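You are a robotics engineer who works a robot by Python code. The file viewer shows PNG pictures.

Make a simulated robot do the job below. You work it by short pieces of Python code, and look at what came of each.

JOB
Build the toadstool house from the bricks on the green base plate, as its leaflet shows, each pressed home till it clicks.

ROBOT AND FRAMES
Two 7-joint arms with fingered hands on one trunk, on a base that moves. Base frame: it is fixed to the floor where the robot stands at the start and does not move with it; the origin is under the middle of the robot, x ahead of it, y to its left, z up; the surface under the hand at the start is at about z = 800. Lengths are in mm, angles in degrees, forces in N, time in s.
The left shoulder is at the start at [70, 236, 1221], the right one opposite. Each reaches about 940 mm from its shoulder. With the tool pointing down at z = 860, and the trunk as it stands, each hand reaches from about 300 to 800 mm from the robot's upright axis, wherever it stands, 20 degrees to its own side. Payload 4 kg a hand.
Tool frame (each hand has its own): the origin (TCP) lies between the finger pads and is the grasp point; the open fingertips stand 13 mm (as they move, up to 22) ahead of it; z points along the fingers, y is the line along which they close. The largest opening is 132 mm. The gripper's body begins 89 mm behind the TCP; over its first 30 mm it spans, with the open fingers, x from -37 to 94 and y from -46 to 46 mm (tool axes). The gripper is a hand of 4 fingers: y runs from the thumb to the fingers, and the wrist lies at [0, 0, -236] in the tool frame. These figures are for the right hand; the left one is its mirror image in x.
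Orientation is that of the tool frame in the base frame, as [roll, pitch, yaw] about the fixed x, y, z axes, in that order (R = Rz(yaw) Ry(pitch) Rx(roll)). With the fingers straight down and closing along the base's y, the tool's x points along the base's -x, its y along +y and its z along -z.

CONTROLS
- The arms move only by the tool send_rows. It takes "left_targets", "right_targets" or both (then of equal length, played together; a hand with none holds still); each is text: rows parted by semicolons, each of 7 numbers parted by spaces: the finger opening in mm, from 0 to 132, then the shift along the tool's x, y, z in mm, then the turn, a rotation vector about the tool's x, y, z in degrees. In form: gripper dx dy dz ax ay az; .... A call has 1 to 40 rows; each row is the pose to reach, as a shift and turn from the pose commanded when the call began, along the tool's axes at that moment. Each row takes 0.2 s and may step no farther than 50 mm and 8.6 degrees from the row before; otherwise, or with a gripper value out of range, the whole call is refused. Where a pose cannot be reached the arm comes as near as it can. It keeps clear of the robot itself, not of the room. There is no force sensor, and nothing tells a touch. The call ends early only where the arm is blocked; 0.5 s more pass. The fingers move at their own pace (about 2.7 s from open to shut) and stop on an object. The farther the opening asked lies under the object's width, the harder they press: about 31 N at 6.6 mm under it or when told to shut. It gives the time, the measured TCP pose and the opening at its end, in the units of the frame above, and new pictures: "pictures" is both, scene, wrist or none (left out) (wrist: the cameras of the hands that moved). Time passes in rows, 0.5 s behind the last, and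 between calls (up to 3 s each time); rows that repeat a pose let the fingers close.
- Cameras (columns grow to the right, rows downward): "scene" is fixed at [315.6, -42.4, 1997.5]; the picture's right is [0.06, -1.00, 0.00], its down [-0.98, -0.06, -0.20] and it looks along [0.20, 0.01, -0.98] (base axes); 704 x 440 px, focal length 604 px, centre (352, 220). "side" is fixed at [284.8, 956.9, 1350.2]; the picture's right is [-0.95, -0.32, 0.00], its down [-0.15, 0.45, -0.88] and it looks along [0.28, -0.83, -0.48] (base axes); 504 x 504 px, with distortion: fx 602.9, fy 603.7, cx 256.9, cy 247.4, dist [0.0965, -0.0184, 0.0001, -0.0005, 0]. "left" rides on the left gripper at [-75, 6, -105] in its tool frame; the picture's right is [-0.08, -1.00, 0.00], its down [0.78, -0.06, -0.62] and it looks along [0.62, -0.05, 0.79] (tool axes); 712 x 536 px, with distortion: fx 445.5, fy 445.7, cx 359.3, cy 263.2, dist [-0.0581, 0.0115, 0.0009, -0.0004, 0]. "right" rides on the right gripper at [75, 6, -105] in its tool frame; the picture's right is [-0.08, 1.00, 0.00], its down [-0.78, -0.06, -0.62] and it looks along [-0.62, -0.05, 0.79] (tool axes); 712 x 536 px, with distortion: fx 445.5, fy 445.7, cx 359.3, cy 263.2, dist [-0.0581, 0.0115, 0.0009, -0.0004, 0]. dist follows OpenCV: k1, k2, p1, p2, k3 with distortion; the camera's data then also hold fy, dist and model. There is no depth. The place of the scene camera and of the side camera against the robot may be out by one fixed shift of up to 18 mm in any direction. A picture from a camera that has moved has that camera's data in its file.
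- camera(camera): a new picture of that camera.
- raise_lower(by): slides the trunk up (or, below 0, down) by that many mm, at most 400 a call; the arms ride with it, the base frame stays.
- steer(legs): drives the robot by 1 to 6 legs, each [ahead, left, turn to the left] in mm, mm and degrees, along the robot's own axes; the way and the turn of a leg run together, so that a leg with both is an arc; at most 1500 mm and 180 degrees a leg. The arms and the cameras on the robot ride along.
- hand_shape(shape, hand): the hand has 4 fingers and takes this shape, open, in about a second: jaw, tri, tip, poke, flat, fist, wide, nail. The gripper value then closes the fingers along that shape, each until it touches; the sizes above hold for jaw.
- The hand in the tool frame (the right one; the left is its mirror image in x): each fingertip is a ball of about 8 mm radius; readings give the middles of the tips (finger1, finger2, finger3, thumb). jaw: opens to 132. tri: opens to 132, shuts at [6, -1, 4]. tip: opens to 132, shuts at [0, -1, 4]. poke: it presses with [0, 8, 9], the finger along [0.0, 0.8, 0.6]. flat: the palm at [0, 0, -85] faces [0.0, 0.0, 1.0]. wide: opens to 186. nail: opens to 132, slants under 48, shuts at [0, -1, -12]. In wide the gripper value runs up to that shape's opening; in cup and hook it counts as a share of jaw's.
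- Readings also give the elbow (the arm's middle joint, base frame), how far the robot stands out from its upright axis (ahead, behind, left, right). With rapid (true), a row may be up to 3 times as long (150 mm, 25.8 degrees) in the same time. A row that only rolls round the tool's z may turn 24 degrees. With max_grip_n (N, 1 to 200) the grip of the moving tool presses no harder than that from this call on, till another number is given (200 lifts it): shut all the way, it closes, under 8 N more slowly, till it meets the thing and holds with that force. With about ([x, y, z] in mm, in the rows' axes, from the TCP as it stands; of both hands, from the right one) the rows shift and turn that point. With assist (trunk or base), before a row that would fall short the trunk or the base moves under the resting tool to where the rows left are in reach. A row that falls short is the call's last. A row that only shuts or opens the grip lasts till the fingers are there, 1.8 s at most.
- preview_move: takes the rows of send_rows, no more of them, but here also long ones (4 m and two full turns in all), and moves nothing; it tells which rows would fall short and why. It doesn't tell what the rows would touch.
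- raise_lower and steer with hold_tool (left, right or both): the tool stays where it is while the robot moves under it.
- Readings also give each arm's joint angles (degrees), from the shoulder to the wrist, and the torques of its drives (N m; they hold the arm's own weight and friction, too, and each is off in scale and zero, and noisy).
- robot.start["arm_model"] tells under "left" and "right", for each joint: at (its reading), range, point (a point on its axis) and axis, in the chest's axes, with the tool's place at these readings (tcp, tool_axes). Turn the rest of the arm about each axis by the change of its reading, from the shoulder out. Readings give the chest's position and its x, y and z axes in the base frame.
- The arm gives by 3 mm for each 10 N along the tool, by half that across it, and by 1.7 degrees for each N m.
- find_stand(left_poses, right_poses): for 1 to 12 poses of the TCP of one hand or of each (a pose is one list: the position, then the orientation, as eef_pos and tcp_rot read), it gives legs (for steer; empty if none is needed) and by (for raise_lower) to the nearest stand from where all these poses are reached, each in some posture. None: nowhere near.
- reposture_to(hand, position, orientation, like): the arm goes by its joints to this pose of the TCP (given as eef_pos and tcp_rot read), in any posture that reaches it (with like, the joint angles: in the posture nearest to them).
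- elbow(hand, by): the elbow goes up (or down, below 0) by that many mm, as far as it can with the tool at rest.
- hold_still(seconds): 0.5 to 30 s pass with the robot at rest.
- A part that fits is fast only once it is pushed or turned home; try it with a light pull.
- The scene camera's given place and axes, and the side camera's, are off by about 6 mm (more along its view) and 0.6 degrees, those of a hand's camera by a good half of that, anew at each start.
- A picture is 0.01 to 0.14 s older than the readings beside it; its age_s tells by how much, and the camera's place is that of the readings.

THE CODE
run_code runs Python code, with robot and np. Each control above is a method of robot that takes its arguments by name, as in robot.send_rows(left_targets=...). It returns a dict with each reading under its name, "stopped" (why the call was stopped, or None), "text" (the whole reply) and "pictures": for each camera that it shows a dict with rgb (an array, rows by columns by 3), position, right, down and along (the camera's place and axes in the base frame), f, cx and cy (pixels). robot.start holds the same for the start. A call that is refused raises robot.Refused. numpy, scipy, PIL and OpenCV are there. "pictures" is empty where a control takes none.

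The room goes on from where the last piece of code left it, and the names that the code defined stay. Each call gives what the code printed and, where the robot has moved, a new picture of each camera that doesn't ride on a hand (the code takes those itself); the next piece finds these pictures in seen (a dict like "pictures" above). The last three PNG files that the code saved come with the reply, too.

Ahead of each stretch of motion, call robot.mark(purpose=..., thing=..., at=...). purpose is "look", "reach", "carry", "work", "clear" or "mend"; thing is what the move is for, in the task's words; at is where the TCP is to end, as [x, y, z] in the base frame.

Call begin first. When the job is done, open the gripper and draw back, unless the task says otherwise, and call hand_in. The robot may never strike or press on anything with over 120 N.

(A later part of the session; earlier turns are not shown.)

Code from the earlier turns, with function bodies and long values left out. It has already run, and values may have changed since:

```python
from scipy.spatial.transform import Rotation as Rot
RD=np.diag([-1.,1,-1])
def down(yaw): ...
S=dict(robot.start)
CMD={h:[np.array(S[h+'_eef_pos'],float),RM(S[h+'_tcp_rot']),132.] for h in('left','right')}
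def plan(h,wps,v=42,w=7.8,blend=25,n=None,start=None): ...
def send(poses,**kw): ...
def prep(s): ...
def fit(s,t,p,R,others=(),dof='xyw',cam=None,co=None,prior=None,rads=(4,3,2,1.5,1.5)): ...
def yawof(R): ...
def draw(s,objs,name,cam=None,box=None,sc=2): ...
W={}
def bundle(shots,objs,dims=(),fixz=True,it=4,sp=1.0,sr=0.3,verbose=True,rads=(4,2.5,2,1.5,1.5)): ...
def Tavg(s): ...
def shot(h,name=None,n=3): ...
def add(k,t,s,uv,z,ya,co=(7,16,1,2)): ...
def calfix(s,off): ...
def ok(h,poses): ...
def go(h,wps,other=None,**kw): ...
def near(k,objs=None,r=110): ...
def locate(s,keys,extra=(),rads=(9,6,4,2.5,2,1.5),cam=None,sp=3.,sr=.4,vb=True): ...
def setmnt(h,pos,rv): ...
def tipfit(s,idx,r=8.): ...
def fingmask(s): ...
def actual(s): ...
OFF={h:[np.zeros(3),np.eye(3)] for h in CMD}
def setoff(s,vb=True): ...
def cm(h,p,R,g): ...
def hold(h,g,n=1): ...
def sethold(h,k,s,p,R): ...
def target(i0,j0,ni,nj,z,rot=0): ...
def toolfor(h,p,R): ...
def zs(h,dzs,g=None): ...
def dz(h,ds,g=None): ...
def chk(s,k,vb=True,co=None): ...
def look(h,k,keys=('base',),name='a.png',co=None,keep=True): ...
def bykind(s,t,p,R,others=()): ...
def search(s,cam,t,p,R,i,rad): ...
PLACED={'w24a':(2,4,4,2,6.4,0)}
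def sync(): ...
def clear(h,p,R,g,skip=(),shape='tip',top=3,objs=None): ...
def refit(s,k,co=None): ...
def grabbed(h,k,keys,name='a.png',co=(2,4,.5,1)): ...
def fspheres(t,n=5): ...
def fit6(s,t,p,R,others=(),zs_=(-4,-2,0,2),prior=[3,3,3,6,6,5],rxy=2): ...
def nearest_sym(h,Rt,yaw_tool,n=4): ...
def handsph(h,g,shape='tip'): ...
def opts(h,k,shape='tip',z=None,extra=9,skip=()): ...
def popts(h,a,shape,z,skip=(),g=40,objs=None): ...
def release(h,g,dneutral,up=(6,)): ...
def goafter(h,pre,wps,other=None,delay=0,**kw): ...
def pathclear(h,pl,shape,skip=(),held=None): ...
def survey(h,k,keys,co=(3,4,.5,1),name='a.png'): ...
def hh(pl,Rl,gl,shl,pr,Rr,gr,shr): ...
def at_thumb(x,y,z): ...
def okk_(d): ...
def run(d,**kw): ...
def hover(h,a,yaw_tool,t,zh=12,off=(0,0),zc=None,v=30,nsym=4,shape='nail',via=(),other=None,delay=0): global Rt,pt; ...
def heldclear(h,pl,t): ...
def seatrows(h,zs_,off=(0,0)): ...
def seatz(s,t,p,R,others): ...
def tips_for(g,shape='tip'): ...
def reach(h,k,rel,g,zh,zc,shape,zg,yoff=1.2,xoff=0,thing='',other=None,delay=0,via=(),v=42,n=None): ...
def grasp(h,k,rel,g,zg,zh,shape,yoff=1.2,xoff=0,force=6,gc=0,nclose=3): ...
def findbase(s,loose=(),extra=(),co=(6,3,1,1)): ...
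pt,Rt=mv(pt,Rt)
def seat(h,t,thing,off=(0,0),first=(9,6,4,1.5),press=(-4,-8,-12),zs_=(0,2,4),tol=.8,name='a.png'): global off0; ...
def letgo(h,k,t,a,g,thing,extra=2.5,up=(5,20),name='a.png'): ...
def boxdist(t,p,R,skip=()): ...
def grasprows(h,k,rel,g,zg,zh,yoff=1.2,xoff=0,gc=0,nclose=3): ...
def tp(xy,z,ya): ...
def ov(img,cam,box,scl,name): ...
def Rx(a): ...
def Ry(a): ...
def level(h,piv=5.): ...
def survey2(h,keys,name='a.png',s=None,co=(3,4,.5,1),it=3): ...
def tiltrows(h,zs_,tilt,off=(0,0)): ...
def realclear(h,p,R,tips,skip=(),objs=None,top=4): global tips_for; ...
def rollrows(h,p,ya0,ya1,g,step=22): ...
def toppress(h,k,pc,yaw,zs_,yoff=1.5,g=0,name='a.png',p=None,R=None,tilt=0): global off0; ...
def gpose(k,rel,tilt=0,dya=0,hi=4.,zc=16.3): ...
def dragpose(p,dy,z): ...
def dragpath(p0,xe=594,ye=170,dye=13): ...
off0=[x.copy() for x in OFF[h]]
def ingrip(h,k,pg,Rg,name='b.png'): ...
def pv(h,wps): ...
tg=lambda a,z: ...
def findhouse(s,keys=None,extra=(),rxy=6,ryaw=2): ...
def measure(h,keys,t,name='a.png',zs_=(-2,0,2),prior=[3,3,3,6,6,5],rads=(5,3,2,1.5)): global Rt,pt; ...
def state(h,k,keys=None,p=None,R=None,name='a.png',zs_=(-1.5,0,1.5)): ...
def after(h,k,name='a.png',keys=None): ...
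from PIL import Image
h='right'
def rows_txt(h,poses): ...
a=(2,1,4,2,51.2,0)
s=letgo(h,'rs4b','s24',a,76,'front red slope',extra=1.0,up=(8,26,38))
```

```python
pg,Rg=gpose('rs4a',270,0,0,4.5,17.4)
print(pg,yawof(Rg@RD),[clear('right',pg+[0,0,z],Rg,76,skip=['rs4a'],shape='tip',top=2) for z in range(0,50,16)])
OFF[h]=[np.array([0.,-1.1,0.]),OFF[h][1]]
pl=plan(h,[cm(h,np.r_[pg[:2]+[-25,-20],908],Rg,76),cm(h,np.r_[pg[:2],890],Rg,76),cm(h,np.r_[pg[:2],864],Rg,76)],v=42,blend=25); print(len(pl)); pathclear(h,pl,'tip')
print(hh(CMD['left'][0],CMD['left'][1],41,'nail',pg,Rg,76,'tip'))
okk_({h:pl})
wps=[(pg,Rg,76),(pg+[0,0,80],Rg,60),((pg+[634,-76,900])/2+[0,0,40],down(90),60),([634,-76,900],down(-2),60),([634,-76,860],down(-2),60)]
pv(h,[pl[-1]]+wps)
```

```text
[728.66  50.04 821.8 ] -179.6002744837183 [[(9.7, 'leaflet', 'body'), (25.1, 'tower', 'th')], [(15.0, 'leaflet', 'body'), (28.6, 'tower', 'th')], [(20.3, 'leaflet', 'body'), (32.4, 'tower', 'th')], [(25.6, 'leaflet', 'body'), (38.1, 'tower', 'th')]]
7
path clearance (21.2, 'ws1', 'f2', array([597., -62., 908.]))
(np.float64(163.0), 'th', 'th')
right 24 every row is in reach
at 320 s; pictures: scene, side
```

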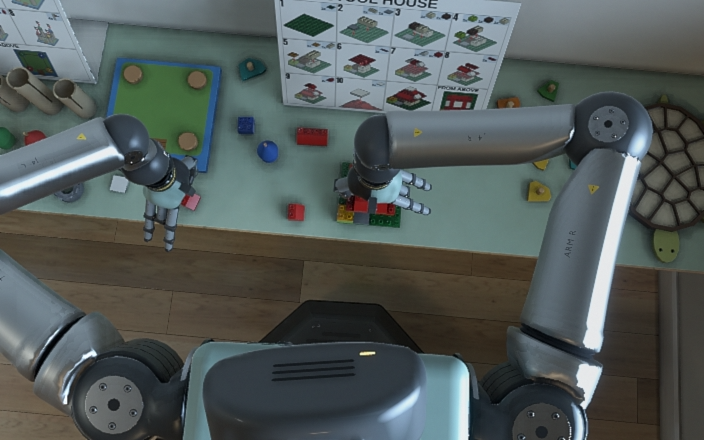

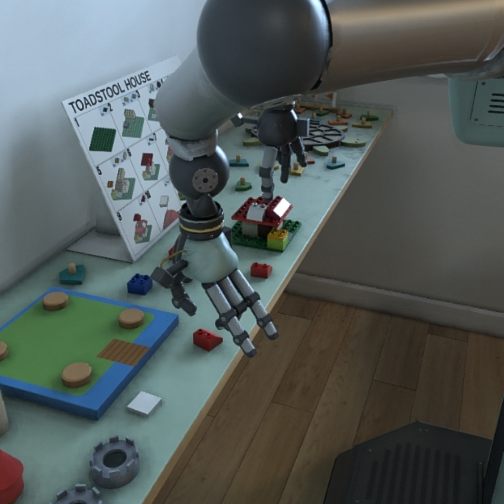

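```python
def Ry(a): return Rot.from_euler('y',a,degrees=True).as_matrix()
def gpose2(k,rel,pitch,hi,zc):
    t,p,R=W[k]; Rg=down(yawof(R)+rel)@Ry(pitch); c=p+R@np.array([0,hi,0])+[0,0,zc]
    return c-Rg@np.array([0,-0.6,4.4]),Rg
pg,Rg=gpose2('rs4a',270,4,4.5,17.4)
print(pg,[clear('right',pg+[0,0,z],Rg,76,skip=['rs4a'],shape='tip',top=2) for z in range(0,50,16)])
pl=plan(h,[cm(h,np.r_[pg[:2]+[-25,-20],908],Rg,76),cm(h,np.r_[pg[:2],890],Rg,76),cm(h,np.r_[pg[:2],864],Rg,76)],v=40,blend=25); pathclear(h,pl,'tip')
robot.mark(purpose='reach',thing='long red slope for the back',at=[float(v) for v in pg])
run({h:pl})
s=survey2(h,['rs4a'])
```

```text
[728.35  50.44 821.79] [[(19.0, 'leaflet', 'body'), (23.0, 'tower', 'th')], [(24.3, 'leaflet', 'body'), (27.3, 'tower', 'th')], [(29.6, 'leaflet', 'body'), (31.9, 'tower', 'th')], [(34.9, 'leaflet', 'body'), (37.9, 'tower', 'th')]]
path clearance (20.9, 'r22', 'f2', array([620., -42., 908.]))
right t 321.9 pos [729.6  50.3 863.6] err [ 1.25  0.96 -0.4 ] rot err [-0.28  0.03 -0.01] grip 77.9 stopped None
locate n 254 / 274 rms 0.32 shift [ 0.02  0.14  0.01 -0.05  0.01  0.01] mount [  75.62    6.39 -105.77] [-0.24 -0.01 -0.05]
actual [729.06  49.54 864.24] cmd-actual [-0.71 -0.2  -0.24] [ 0.5  -0.06 -0.03]
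rs4a [722.6  51.2 800. ] -89.8 moved [-1.6   0.16]
at 322 s; pictures: scene, side, a.png
```

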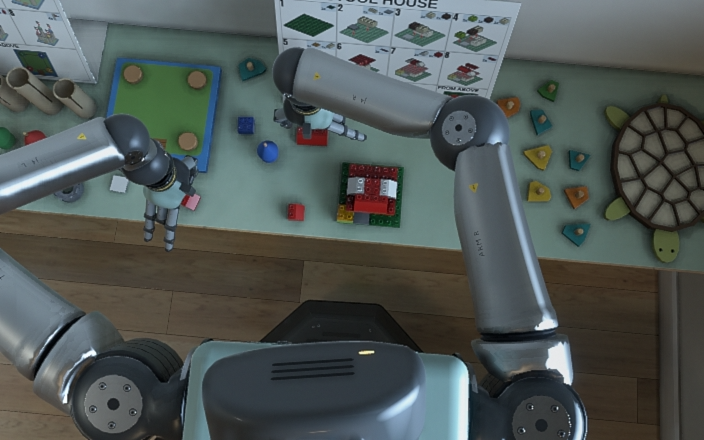

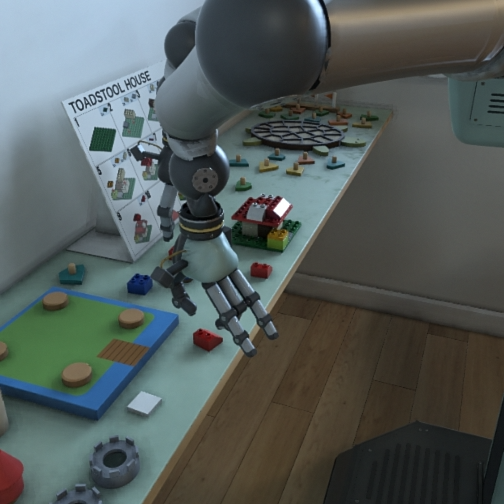

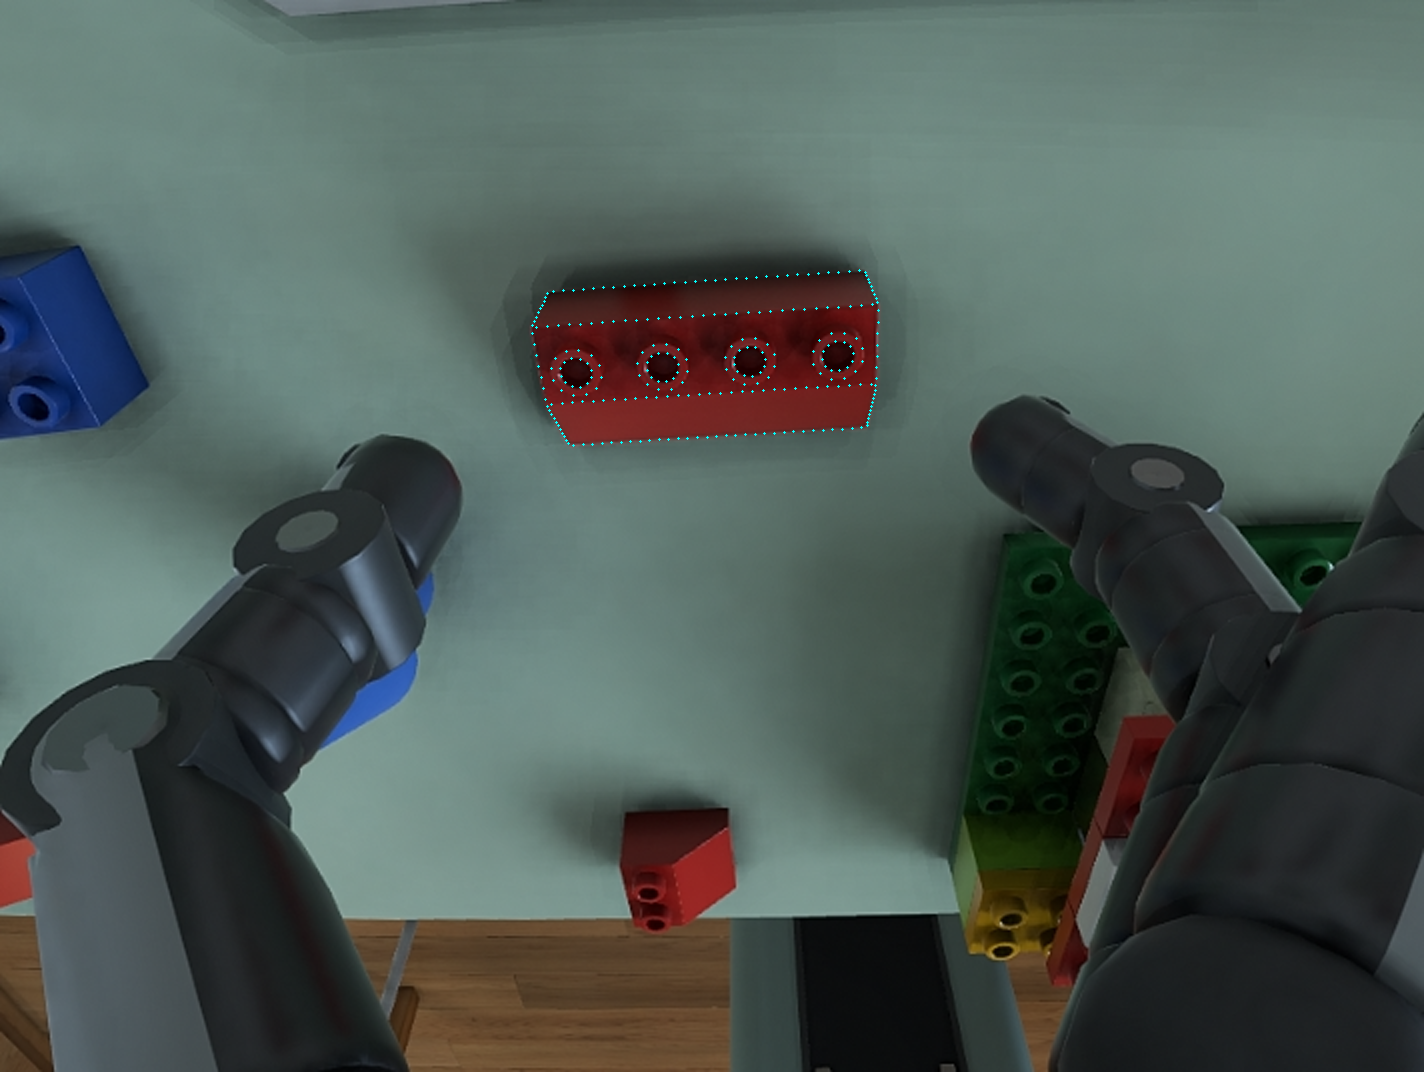

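```python
pg,Rg=gpose2('rs4a',270,4,4.3,17.4)
pl=[cm(h,pg+[0,0,zz],Rg,76) for zz in (33,20,9,2,0)]
pl+=[(pl[-1][0],pl[-1][1],51)]*3
run({h:pl},max_grip_n=200)
s=ingrip(h,'rs4a',pg,Rg)
```

```text
right t 324.9 pos [726.2  50.9 820.7] err [ 0.36  0.51 -0.84] rot err [-0.21 -0.13 -0.09] grip 56.8 stopped None
200 0.38 [722.3   51.42 799.96]
in hand [-5.25 -0.1  20.16] tilt/yaw [-4.05 -0.   89.99]
[ 22.7  89.   -1.1  -0.3  36.2   5.4 -23.4  81.8   2.3   1.4 -38.1   3.1]
at 325 s; pictures: scene, side, b.png
```

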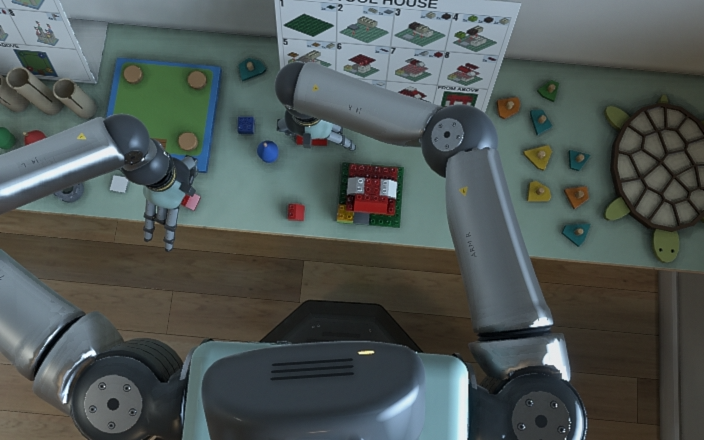

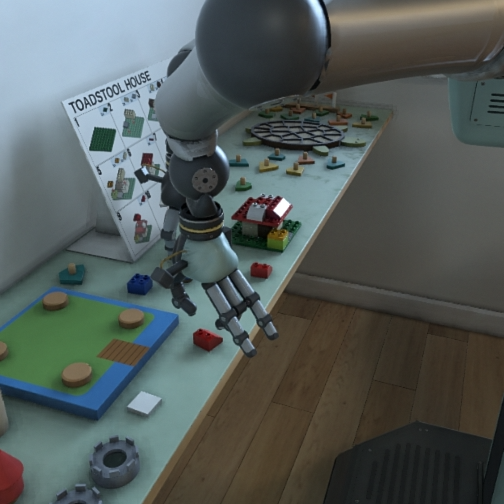

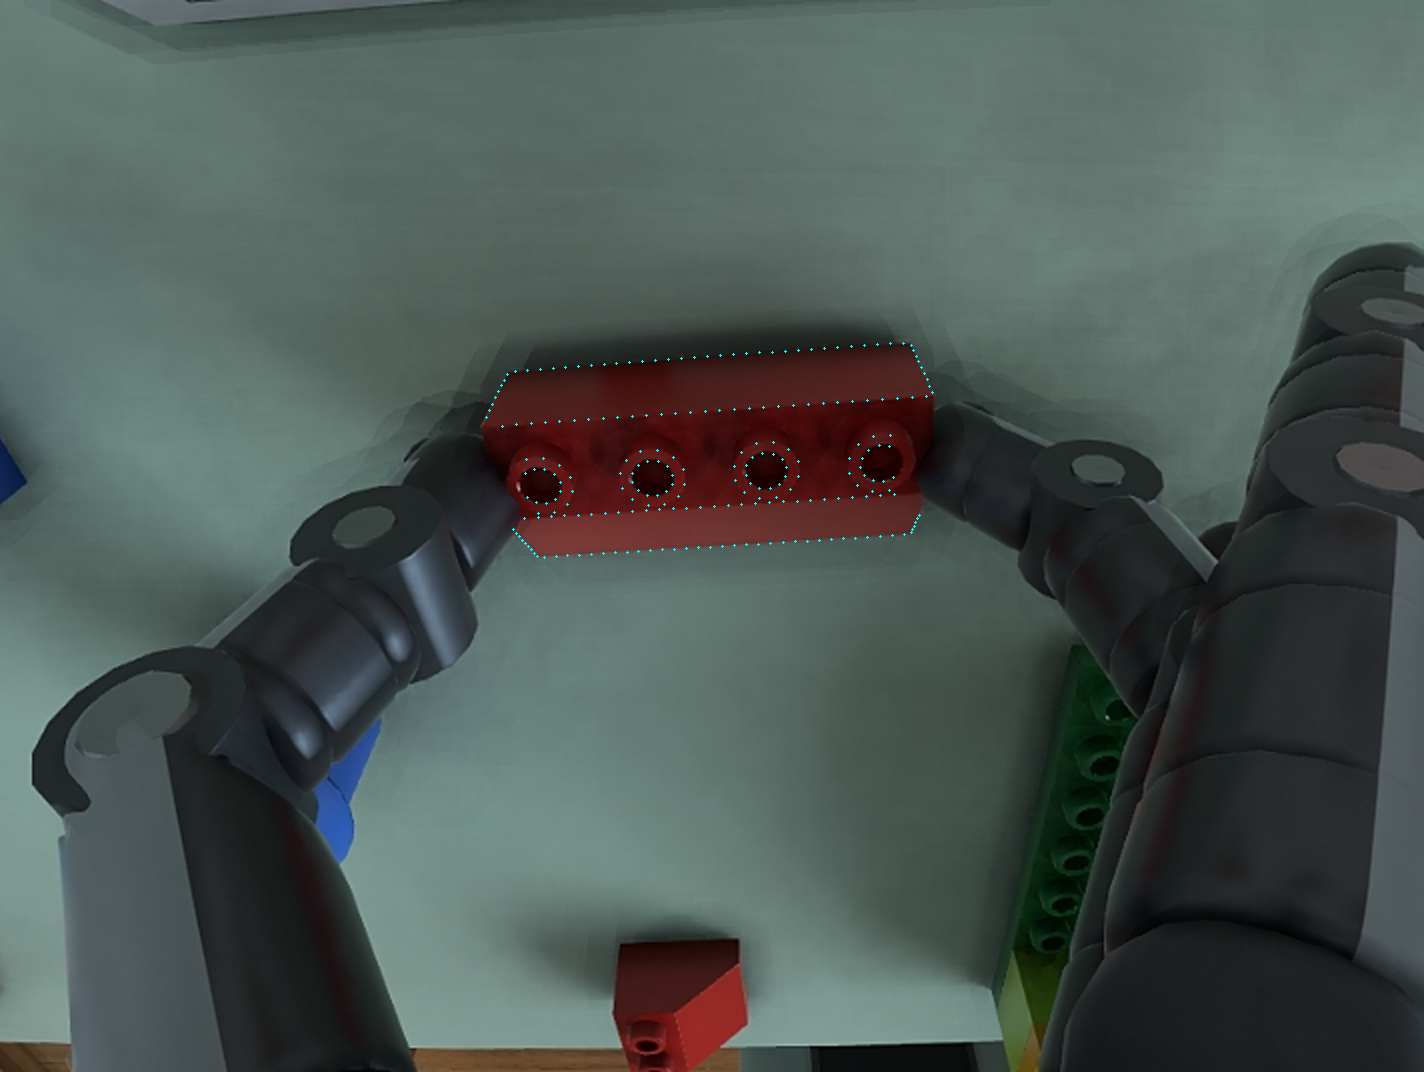

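```python
W.pop('rs4a')
a=(2,5,4,2,51.2,180)
OFF[h]=[np.array([0.,-0.5,0.]),Rot.from_rotvec([0.25,0,0],degrees=True).as_matrix()]
pt,Rt=target(*a); ph,Rh=toolfor(h,pt,Rt)
via=[cm(h,np.r_[(CMD[h][0][:2]+ph[:2])/2,908],down(90)@Ry(4),51)]
pl=hover(h,a,-2,'s24',zh=12,off=(0,5),zc=905,nsym=1,shape='tip',v=36,via=via)
robot.mark(purpose='carry',thing='long red slope for the back',at=[float(v) for v in ph])
print('seated clearance',realclear(h,ph,Rh,S['right_fingertips']))
print(len(pl),[round(yawof(R@RD)) for p,R,g in pl]); okk_({h:pl})
```

```text
hover [640.09 -76.56 883.68] [ 0.06  4.05 -1.59]
path clearance (10.5, 'ws1', 'th', array([640., -77., 884.]))
held clearance (5.4, 'r22', array([640., -77., 884.]))
seated clearance [(1.8, 'ws1', 'th'), (2.8, 'p3', 'f2'), (4.0, 'ws2', 'f2'), (10.2, 'p1', 'th')]
28 [-180, -180, 178, 171, 163, 156, 148, 140, 133, 125, 117, 110, 102, 94, 87, 79, 71, 64, 56, 48, 41, 33, 25, 18, 10, 2, -1, -2]
at 325 s; pictures: scene, side
```

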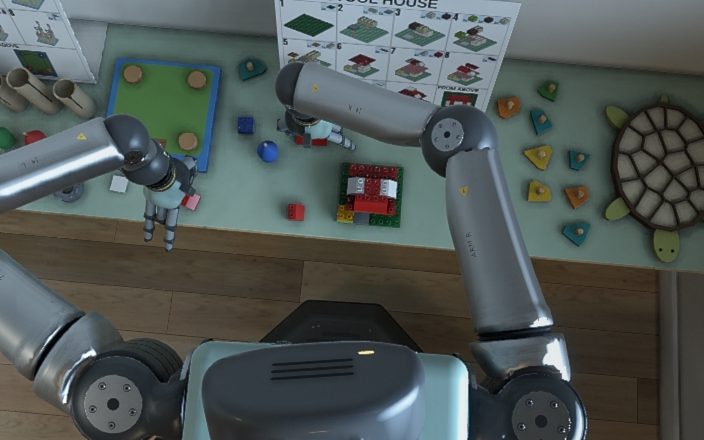

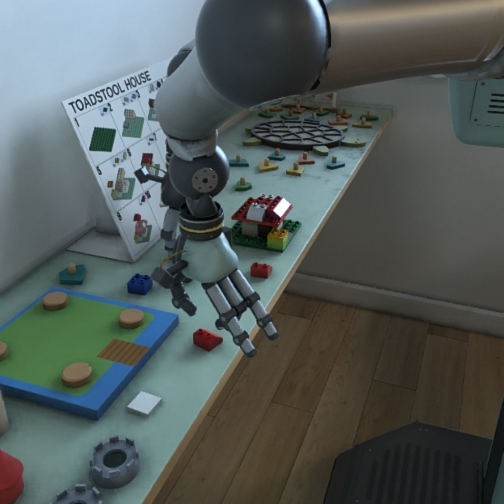

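```python
print([(round(p[2]),round(yawof(R@RD),1)) for p,R,g in pl[-5:]])
run({h:pl})
s,p2,R2=measure(h,None,'s24')
```

```text
[(906, np.float64(17.7)), (905, np.float64(10.0)), (905, np.float64(2.4)), (896, np.float64(-1.5)), (884, np.float64(-1.6))]
right t 331.1 pos [640.6 -75.7 883.8] err [0.51 1.36 0.12] rot err [-0.25 -0.15 -0.01] grip 56.8 stopped None
house moved [ 1.39 -1.97  0.  ] 0.23
locate n 722 / 773 rms 0.61 shift [ 0.09 -0.26 -0.09  0.15  0.04 -0.01] mount [  75.19    6.64 -105.12] [-0.2   0.05 -0.02]
actual [639.87 -76.72 883.26] cmd-actual [ 0.22 -0.33  0.42] [ 0.12  0.12 -0.02]
fit 221 / 233 0.49
in hand [-5.12 -0.11 19.99] tilt/yaw [-4.17 -0.25 90.15]
REL target [-1.65  3.26 11.77] rot [ 0.23  0.39 -0.07] tips [ 22.7  89.   -1.1  -0.3  36.2   5.4 -22.7  78.7   4.1   1.4 -38.1   3.1]
at 331 s; pictures: scene, side, a.png
```

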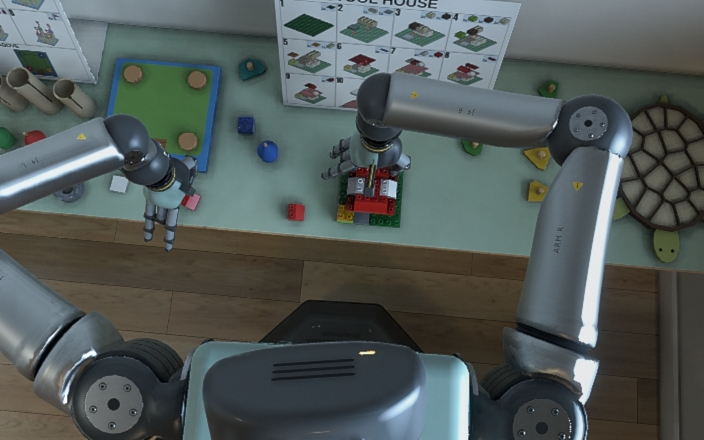

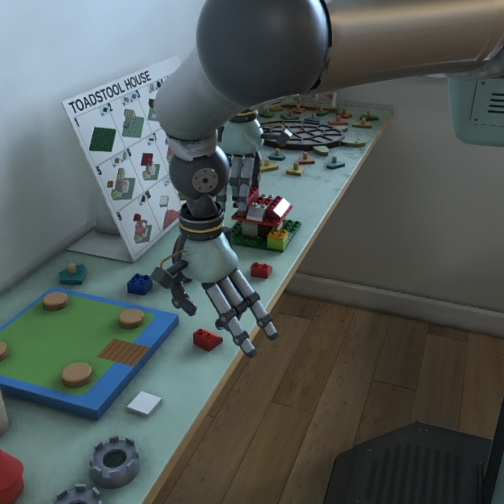

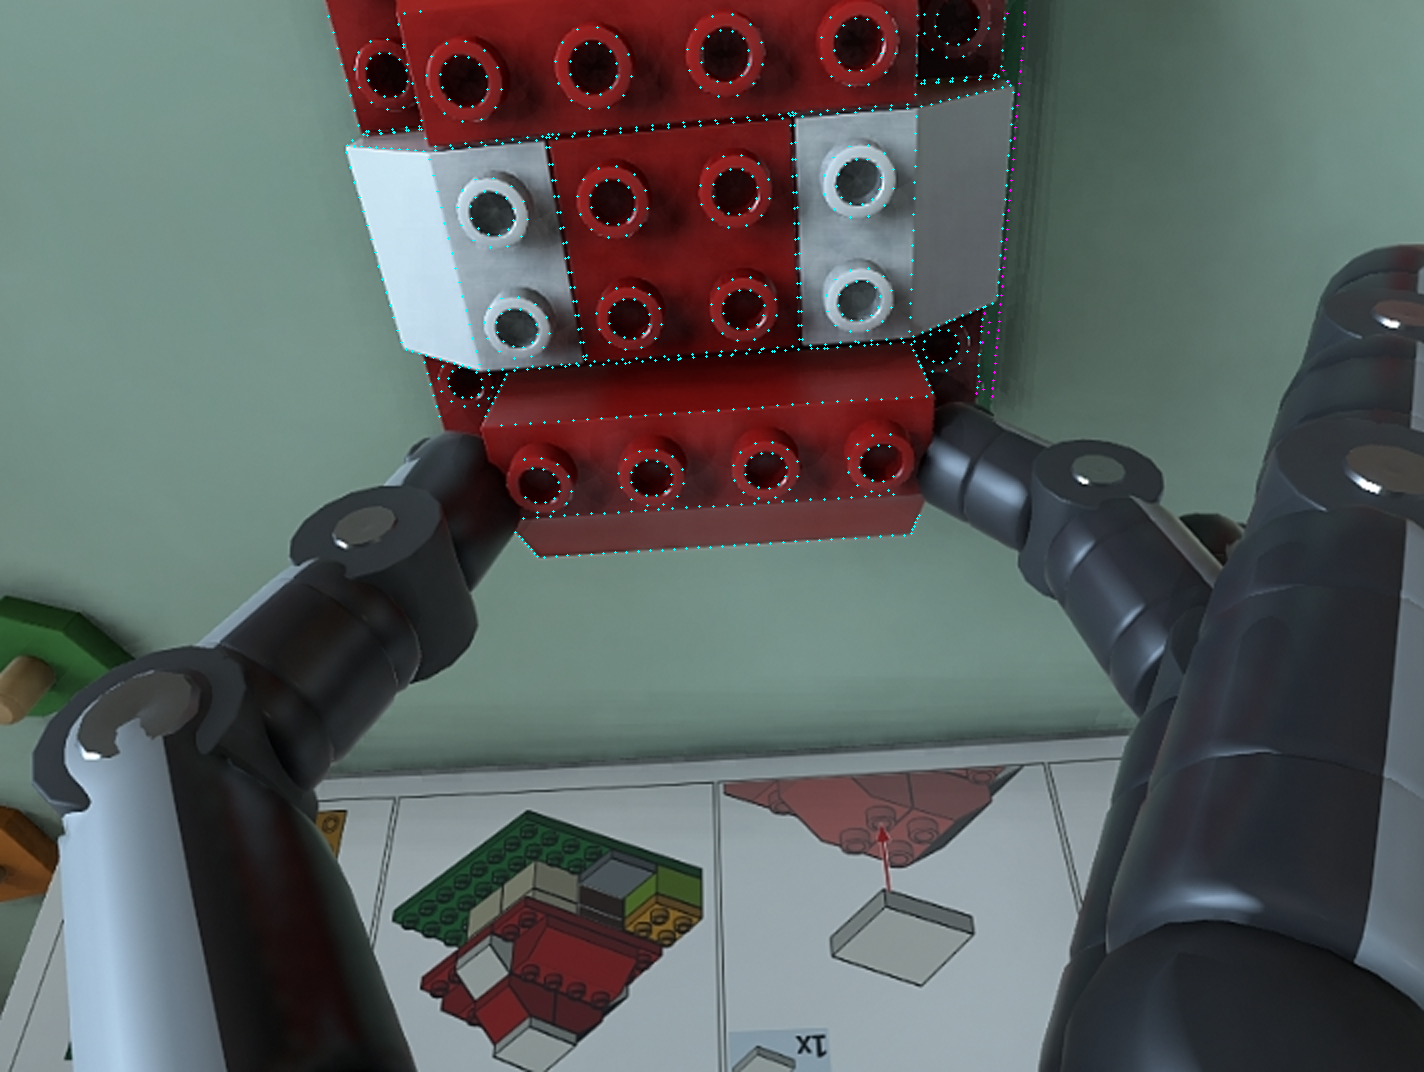

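```python
s,p2,R2=seat(h,'s24','back red slope',off=(0,0.1),first=(9,6.5,5.2,3.8,1.5),press=(-4,-8,-12,-15,-17.5))
```

```text
right t 332.4 pos [637.4 -78.3 873.3] err [ 0.43  0.2  -0.13] rot err [ 0.04  0.11 -0.08] grip 56.8 stopped None
locate n 700 / 729 rms 0.62 shift [-0.07 -0.05  1.13  0.07 -0.01  0.21] mount [  75.45    6.85 -106.32] [-0.1  -0.   -0.24]
actual [637.09 -78.29 874.43] cmd-actual [-0.12 -0.21 -1.  ] [-0.14 -0.16 -0.16]
fit 187 / 190 0.45
in hand [-5.15 -0.07 19.84] tilt/yaw [-4.26 -0.24 90.18]
REL target [-0.02  0.39  3.05] rot [-0.19  0.25  0.17] tips [ 22.7  89.   -1.1  -0.3  36.2   5.4 -22.7  78.7   4.1   1.4 -38.1   3.1]
force 5
right t 333.8 pos [637.1 -76.9 867.4] err [ 0.13  1.6  11.47] rot err [-0.37 -0.28 -0.15] grip 57.3 stopped None
locate n 690 / 713 rms 0.61 shift [-0.25 -0.07  0.21 -0.    0.05  0.17] mount [  75.56    6.82 -105.39] [-0.04  0.05 -0.19]
actual [637.24 -77.07 868.24] cmd-actual [ -0.26  -1.43 -12.31] [ 0.3   0.25 -0.1 ]
fit 178 / 180 0.44
in hand [-4.73 -1.17 17.33] tilt/yaw [-3.35 -0.63 90.23]
REL target [-0.01  0.41 -0.57] rot [-0.69  0.2   0.14] tips [ 22.7  89.   -1.1   0.   35.3   4.5 -22.7  78.7   4.1   0.1 -39.3   3. ]
force 42
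z: dz 0.54 tilt [0. 0.] rms 0.81 n 178 | zuv: dz -0.07 tilt [-0.95  0.12] rms 0.47 n 175
at 334 s; pictures: scene, side, a.png
```

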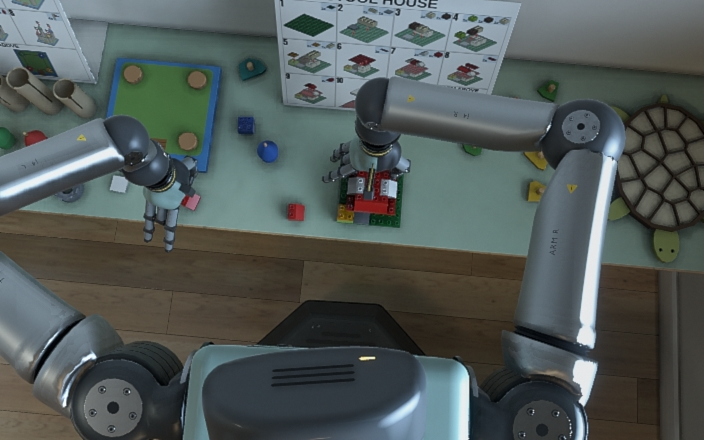

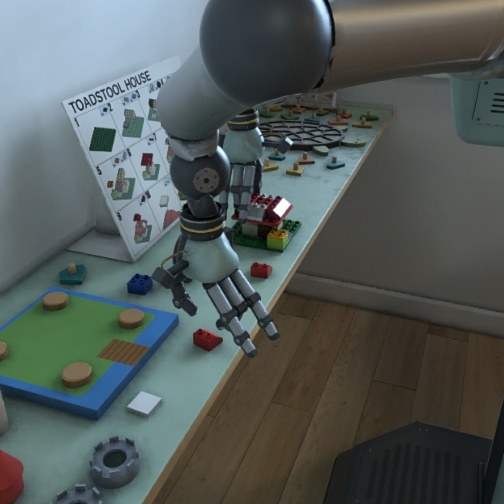

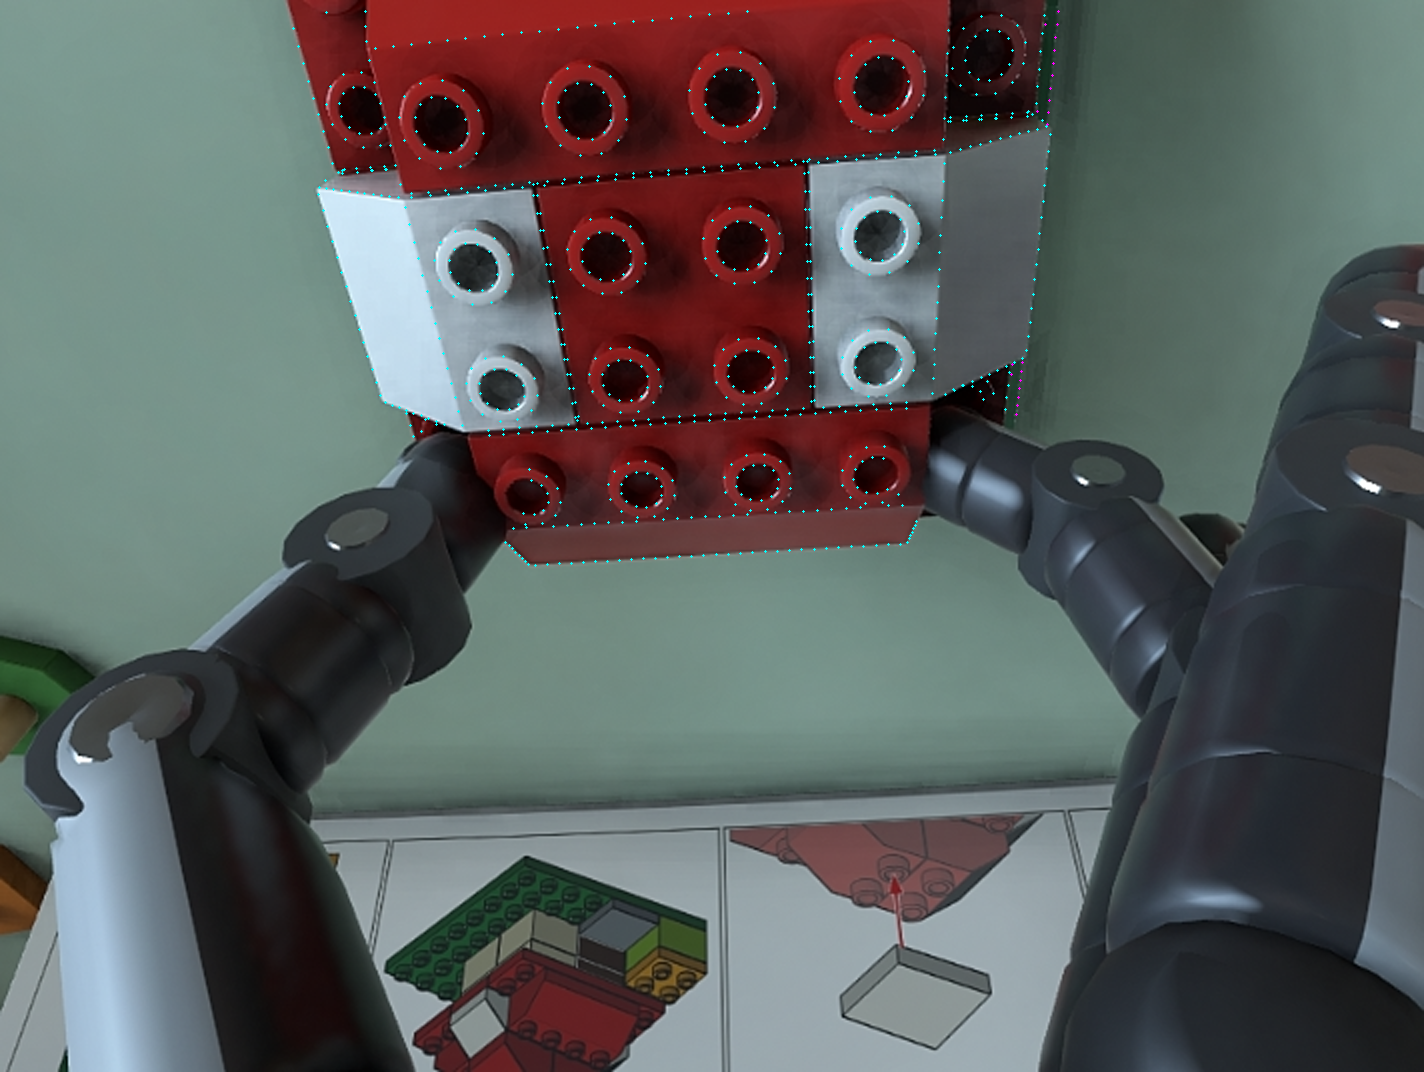

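```python
RB=W['base'][2]; p,R,g=CMD[h]; lat=RB@np.array([0,-1.,0])
send({h:[(p+lat*1.3+[0,0,-.5],R,g),(p+lat*2.6+[0,0,-1.],R,g)]})
s,p2,R2=measure(h,None,'s24',zs_=(0,1.5)); print('force',round((off0[0][2]-OFF[h][0][2])/.3))
seatz(s,'s24',pt,Rt,[W[q] for q in PLACED]); seatz(s,*W['rs4b'],near('rs4b'))
```

```text
right t 334.4 pos [636.9 -77.1 867.2] err [ 2.52  1.34 12.27] rot err [-0.17 -0.48 -0.16] grip 56.9 stopped None
locate n 696 / 715 rms 0.62 shift [ 0.47 -0.18  0.95  0.05  0.09  0.17] mount [  74.89    6.73 -106.17] [-0.09  0.09 -0.19]
actual [637.14 -77.3  868.  ] cmd-actual [ -2.77  -1.14 -13.07] [ 0.15  0.43 -0.08]
fit 173 / 176 0.44
in hand [-4.78 -0.98 17.08] tilt/yaw [-3.22 -0.42 90.24]
REL target [-0.02  0.45 -0.55] rot [-0.64  0.16  0.14] tips [ 22.7  89.   -1.1   0.   35.3   4.5 -22.7  78.7   4.1  -0.3 -38.1   2. ]
force 45
z: dz 0.58 tilt [0. 0.] rms 0.77 n 173 | zuv: dz 0.01 tilt [-0.91 -0.  ] rms 0.46 n 171
z: dz -0.42 tilt [0. 0.] rms 0.69 n 162 | zuv: dz -0.11 tilt [ 0.43 -0.05] rms 0.57 n 160
at 334 s; pictures: scene, side, a.png
```

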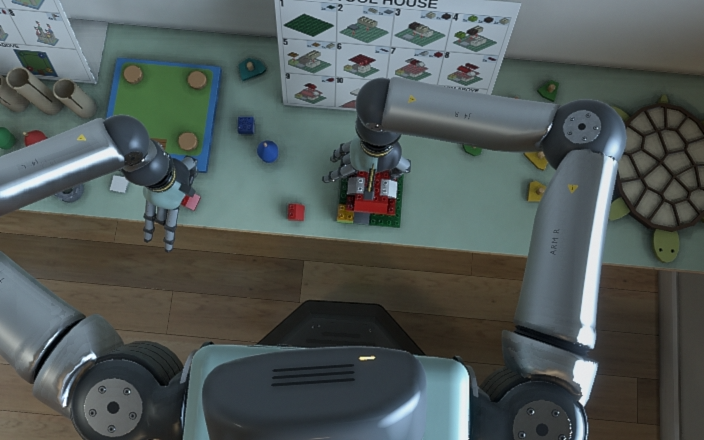

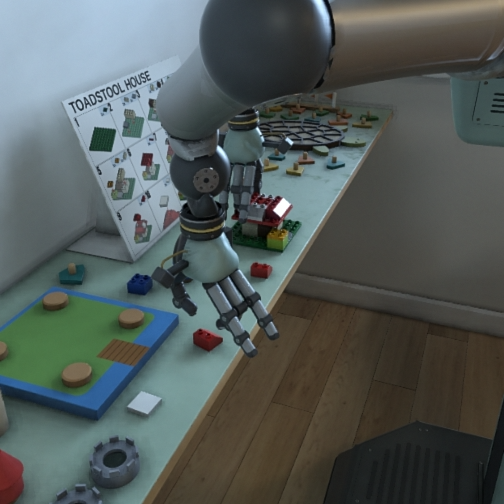

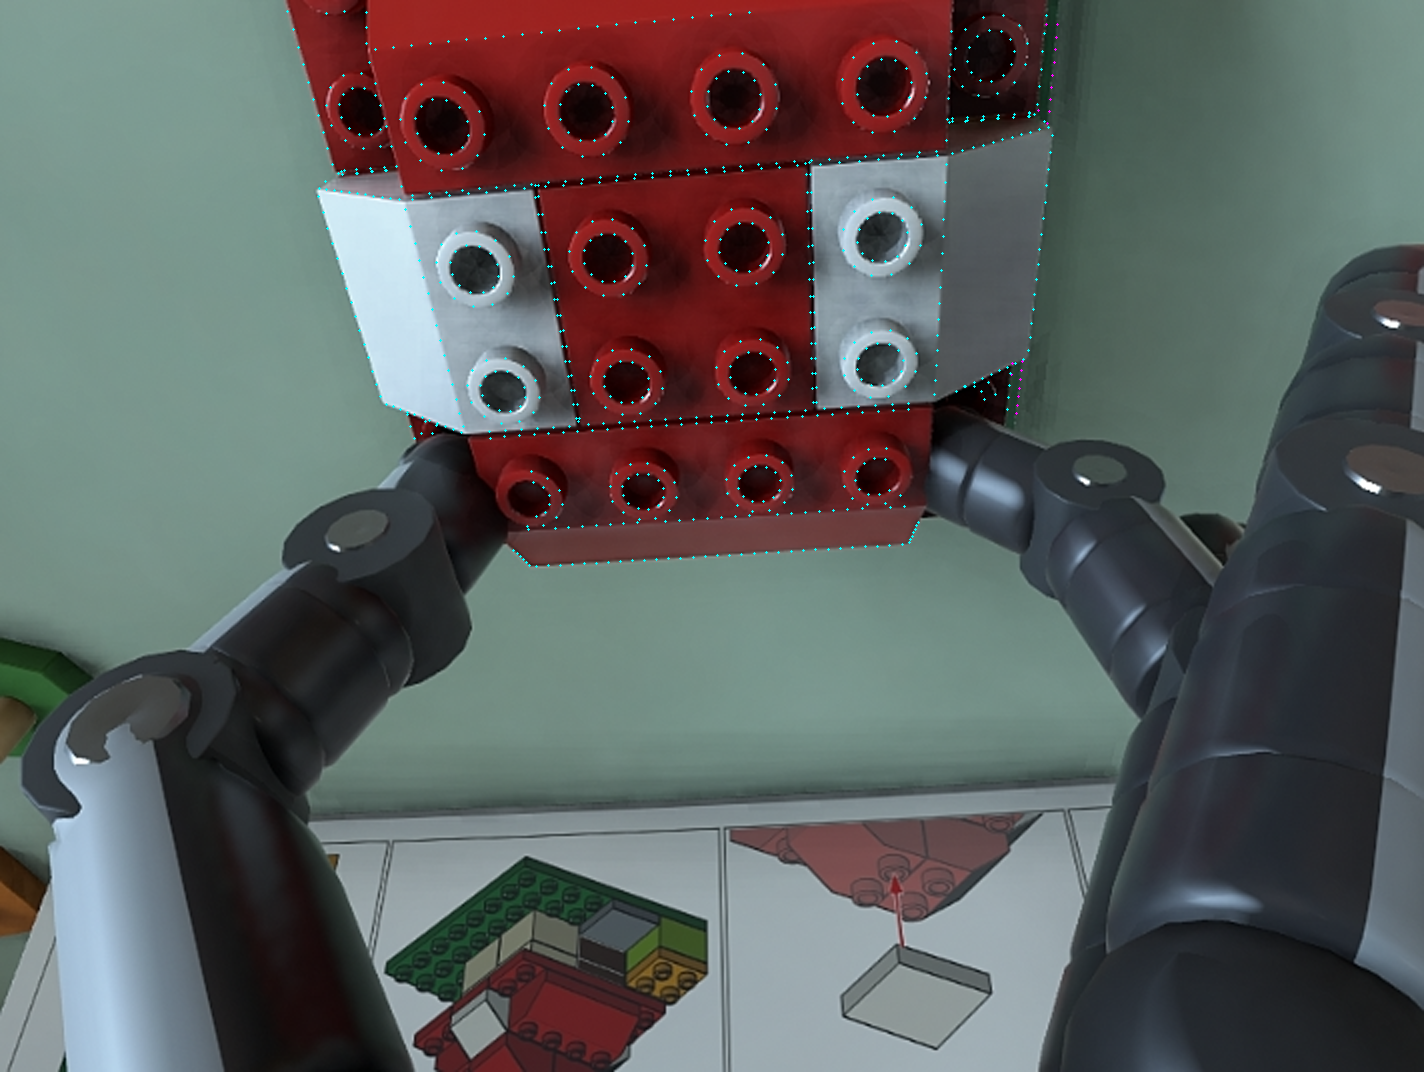

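```python
W['rs4a']=['s24',pt.copy(),Rt.copy()]; PLACED['rs4a']=a; sync()
dn=off0[0][2]-OFF[h][0][2]+1.0; OFF[h]=[x.copy() for x in off0]
p,R,g=CMD[h]; p=p-lat*2.6
robot.mark(purpose='clear',thing='back red slope',at=[float(v) for v in p-OFF[h][0]+[0,0,dn+38]])
send({h:[(p+[0,0,dn*.6],R,g),(p+[0,0,dn],R,g),(p+[0,0,dn],R,76)]+[(p+[0,0,dn+u],R,76) for u in(8,26,38)]})
s=after(h,'rs4a')
for k in('rs4b','p2','p3','ws1','ws2','r22'): print(k,end=' '); seatz(s,*W[k],near(k))
Image.fromarray(np.clip(s['img'] if 'img' in s else robot.camera(camera='right')['pictures']['right']['rgb'],0,255).astype(np.uint8)).crop((140,0,570,300)).resize((1290,900),Image.LANCZOS).save('b.png')
```

```text
right t 337.0 pos [637.  -78.9 906.5] err [ 0.03 -0.4  -0.93] rot err [-0.16  0.02 -0.26] grip 77.2 stopped None
locate n 845 / 895 rms 0.57 shift [ 0.63 -0.35 -0.45  0.12 -0.08  0.26] mount [  74.62    6.57 -104.79] [-0.15 -0.07 -0.29]
actual [637.12 -78.61 906.87] cmd-actual [-0.14  0.11  0.56] [ 0.07  0.06 -0.1 ]
rs4a n 227 0.42 REL [-0.09  0.06 -0.07] rot [-0.84  0.3   0.13] tips [ 22.9 102.6 -12.2  -0.6  46.3   4.9 -23.  102.8 -12.5  -0.1 -47.9   3.8]
z: dz 0.46 tilt [0. 0.] rms 0.66 n 227 | zuv: dz 0.01 tilt [-0.88  0.09] rms 0.44 n 227
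rs4b z: dz -0.62 tilt [0. 0.] rms 0.62 n 143 | zuv: dz -0.12 tilt [0.48 0.04] rms 0.48 n 142
p2 z: dz 0.37 tilt [0. 0.] rms 0.74 n 58 | zuv: dz 1.20 tilt [ 0.6 -2.8] rms 0.77 n 60
p3 z: dz 0.08 tilt [0. 0.] rms 0.53 n 118 | zuv: dz 0.06 tilt [-0.48  0.11] rms 0.50 n 116
ws1 z: dz -0.02 tilt [0. 0.] rms 0.41 n 138 | zuv: dz -0.29 tilt [-0.31  0.31] rms 0.36 n 138
ws2 z: dz 0.11 tilt [0. 0.] rms 0.39 n 133 | zuv: dz -0.17 tilt [-0.35 -0.1 ] rms 0.37 n 133
r22 z: dz 0.10 tilt [0. 0.] rms 0.68 n 155 | zuv: dz 3.24 tilt [ 1.43 -0.29] rms 0.78 n 155
at 337 s; pictures: scene, side, a.png, b.png
```

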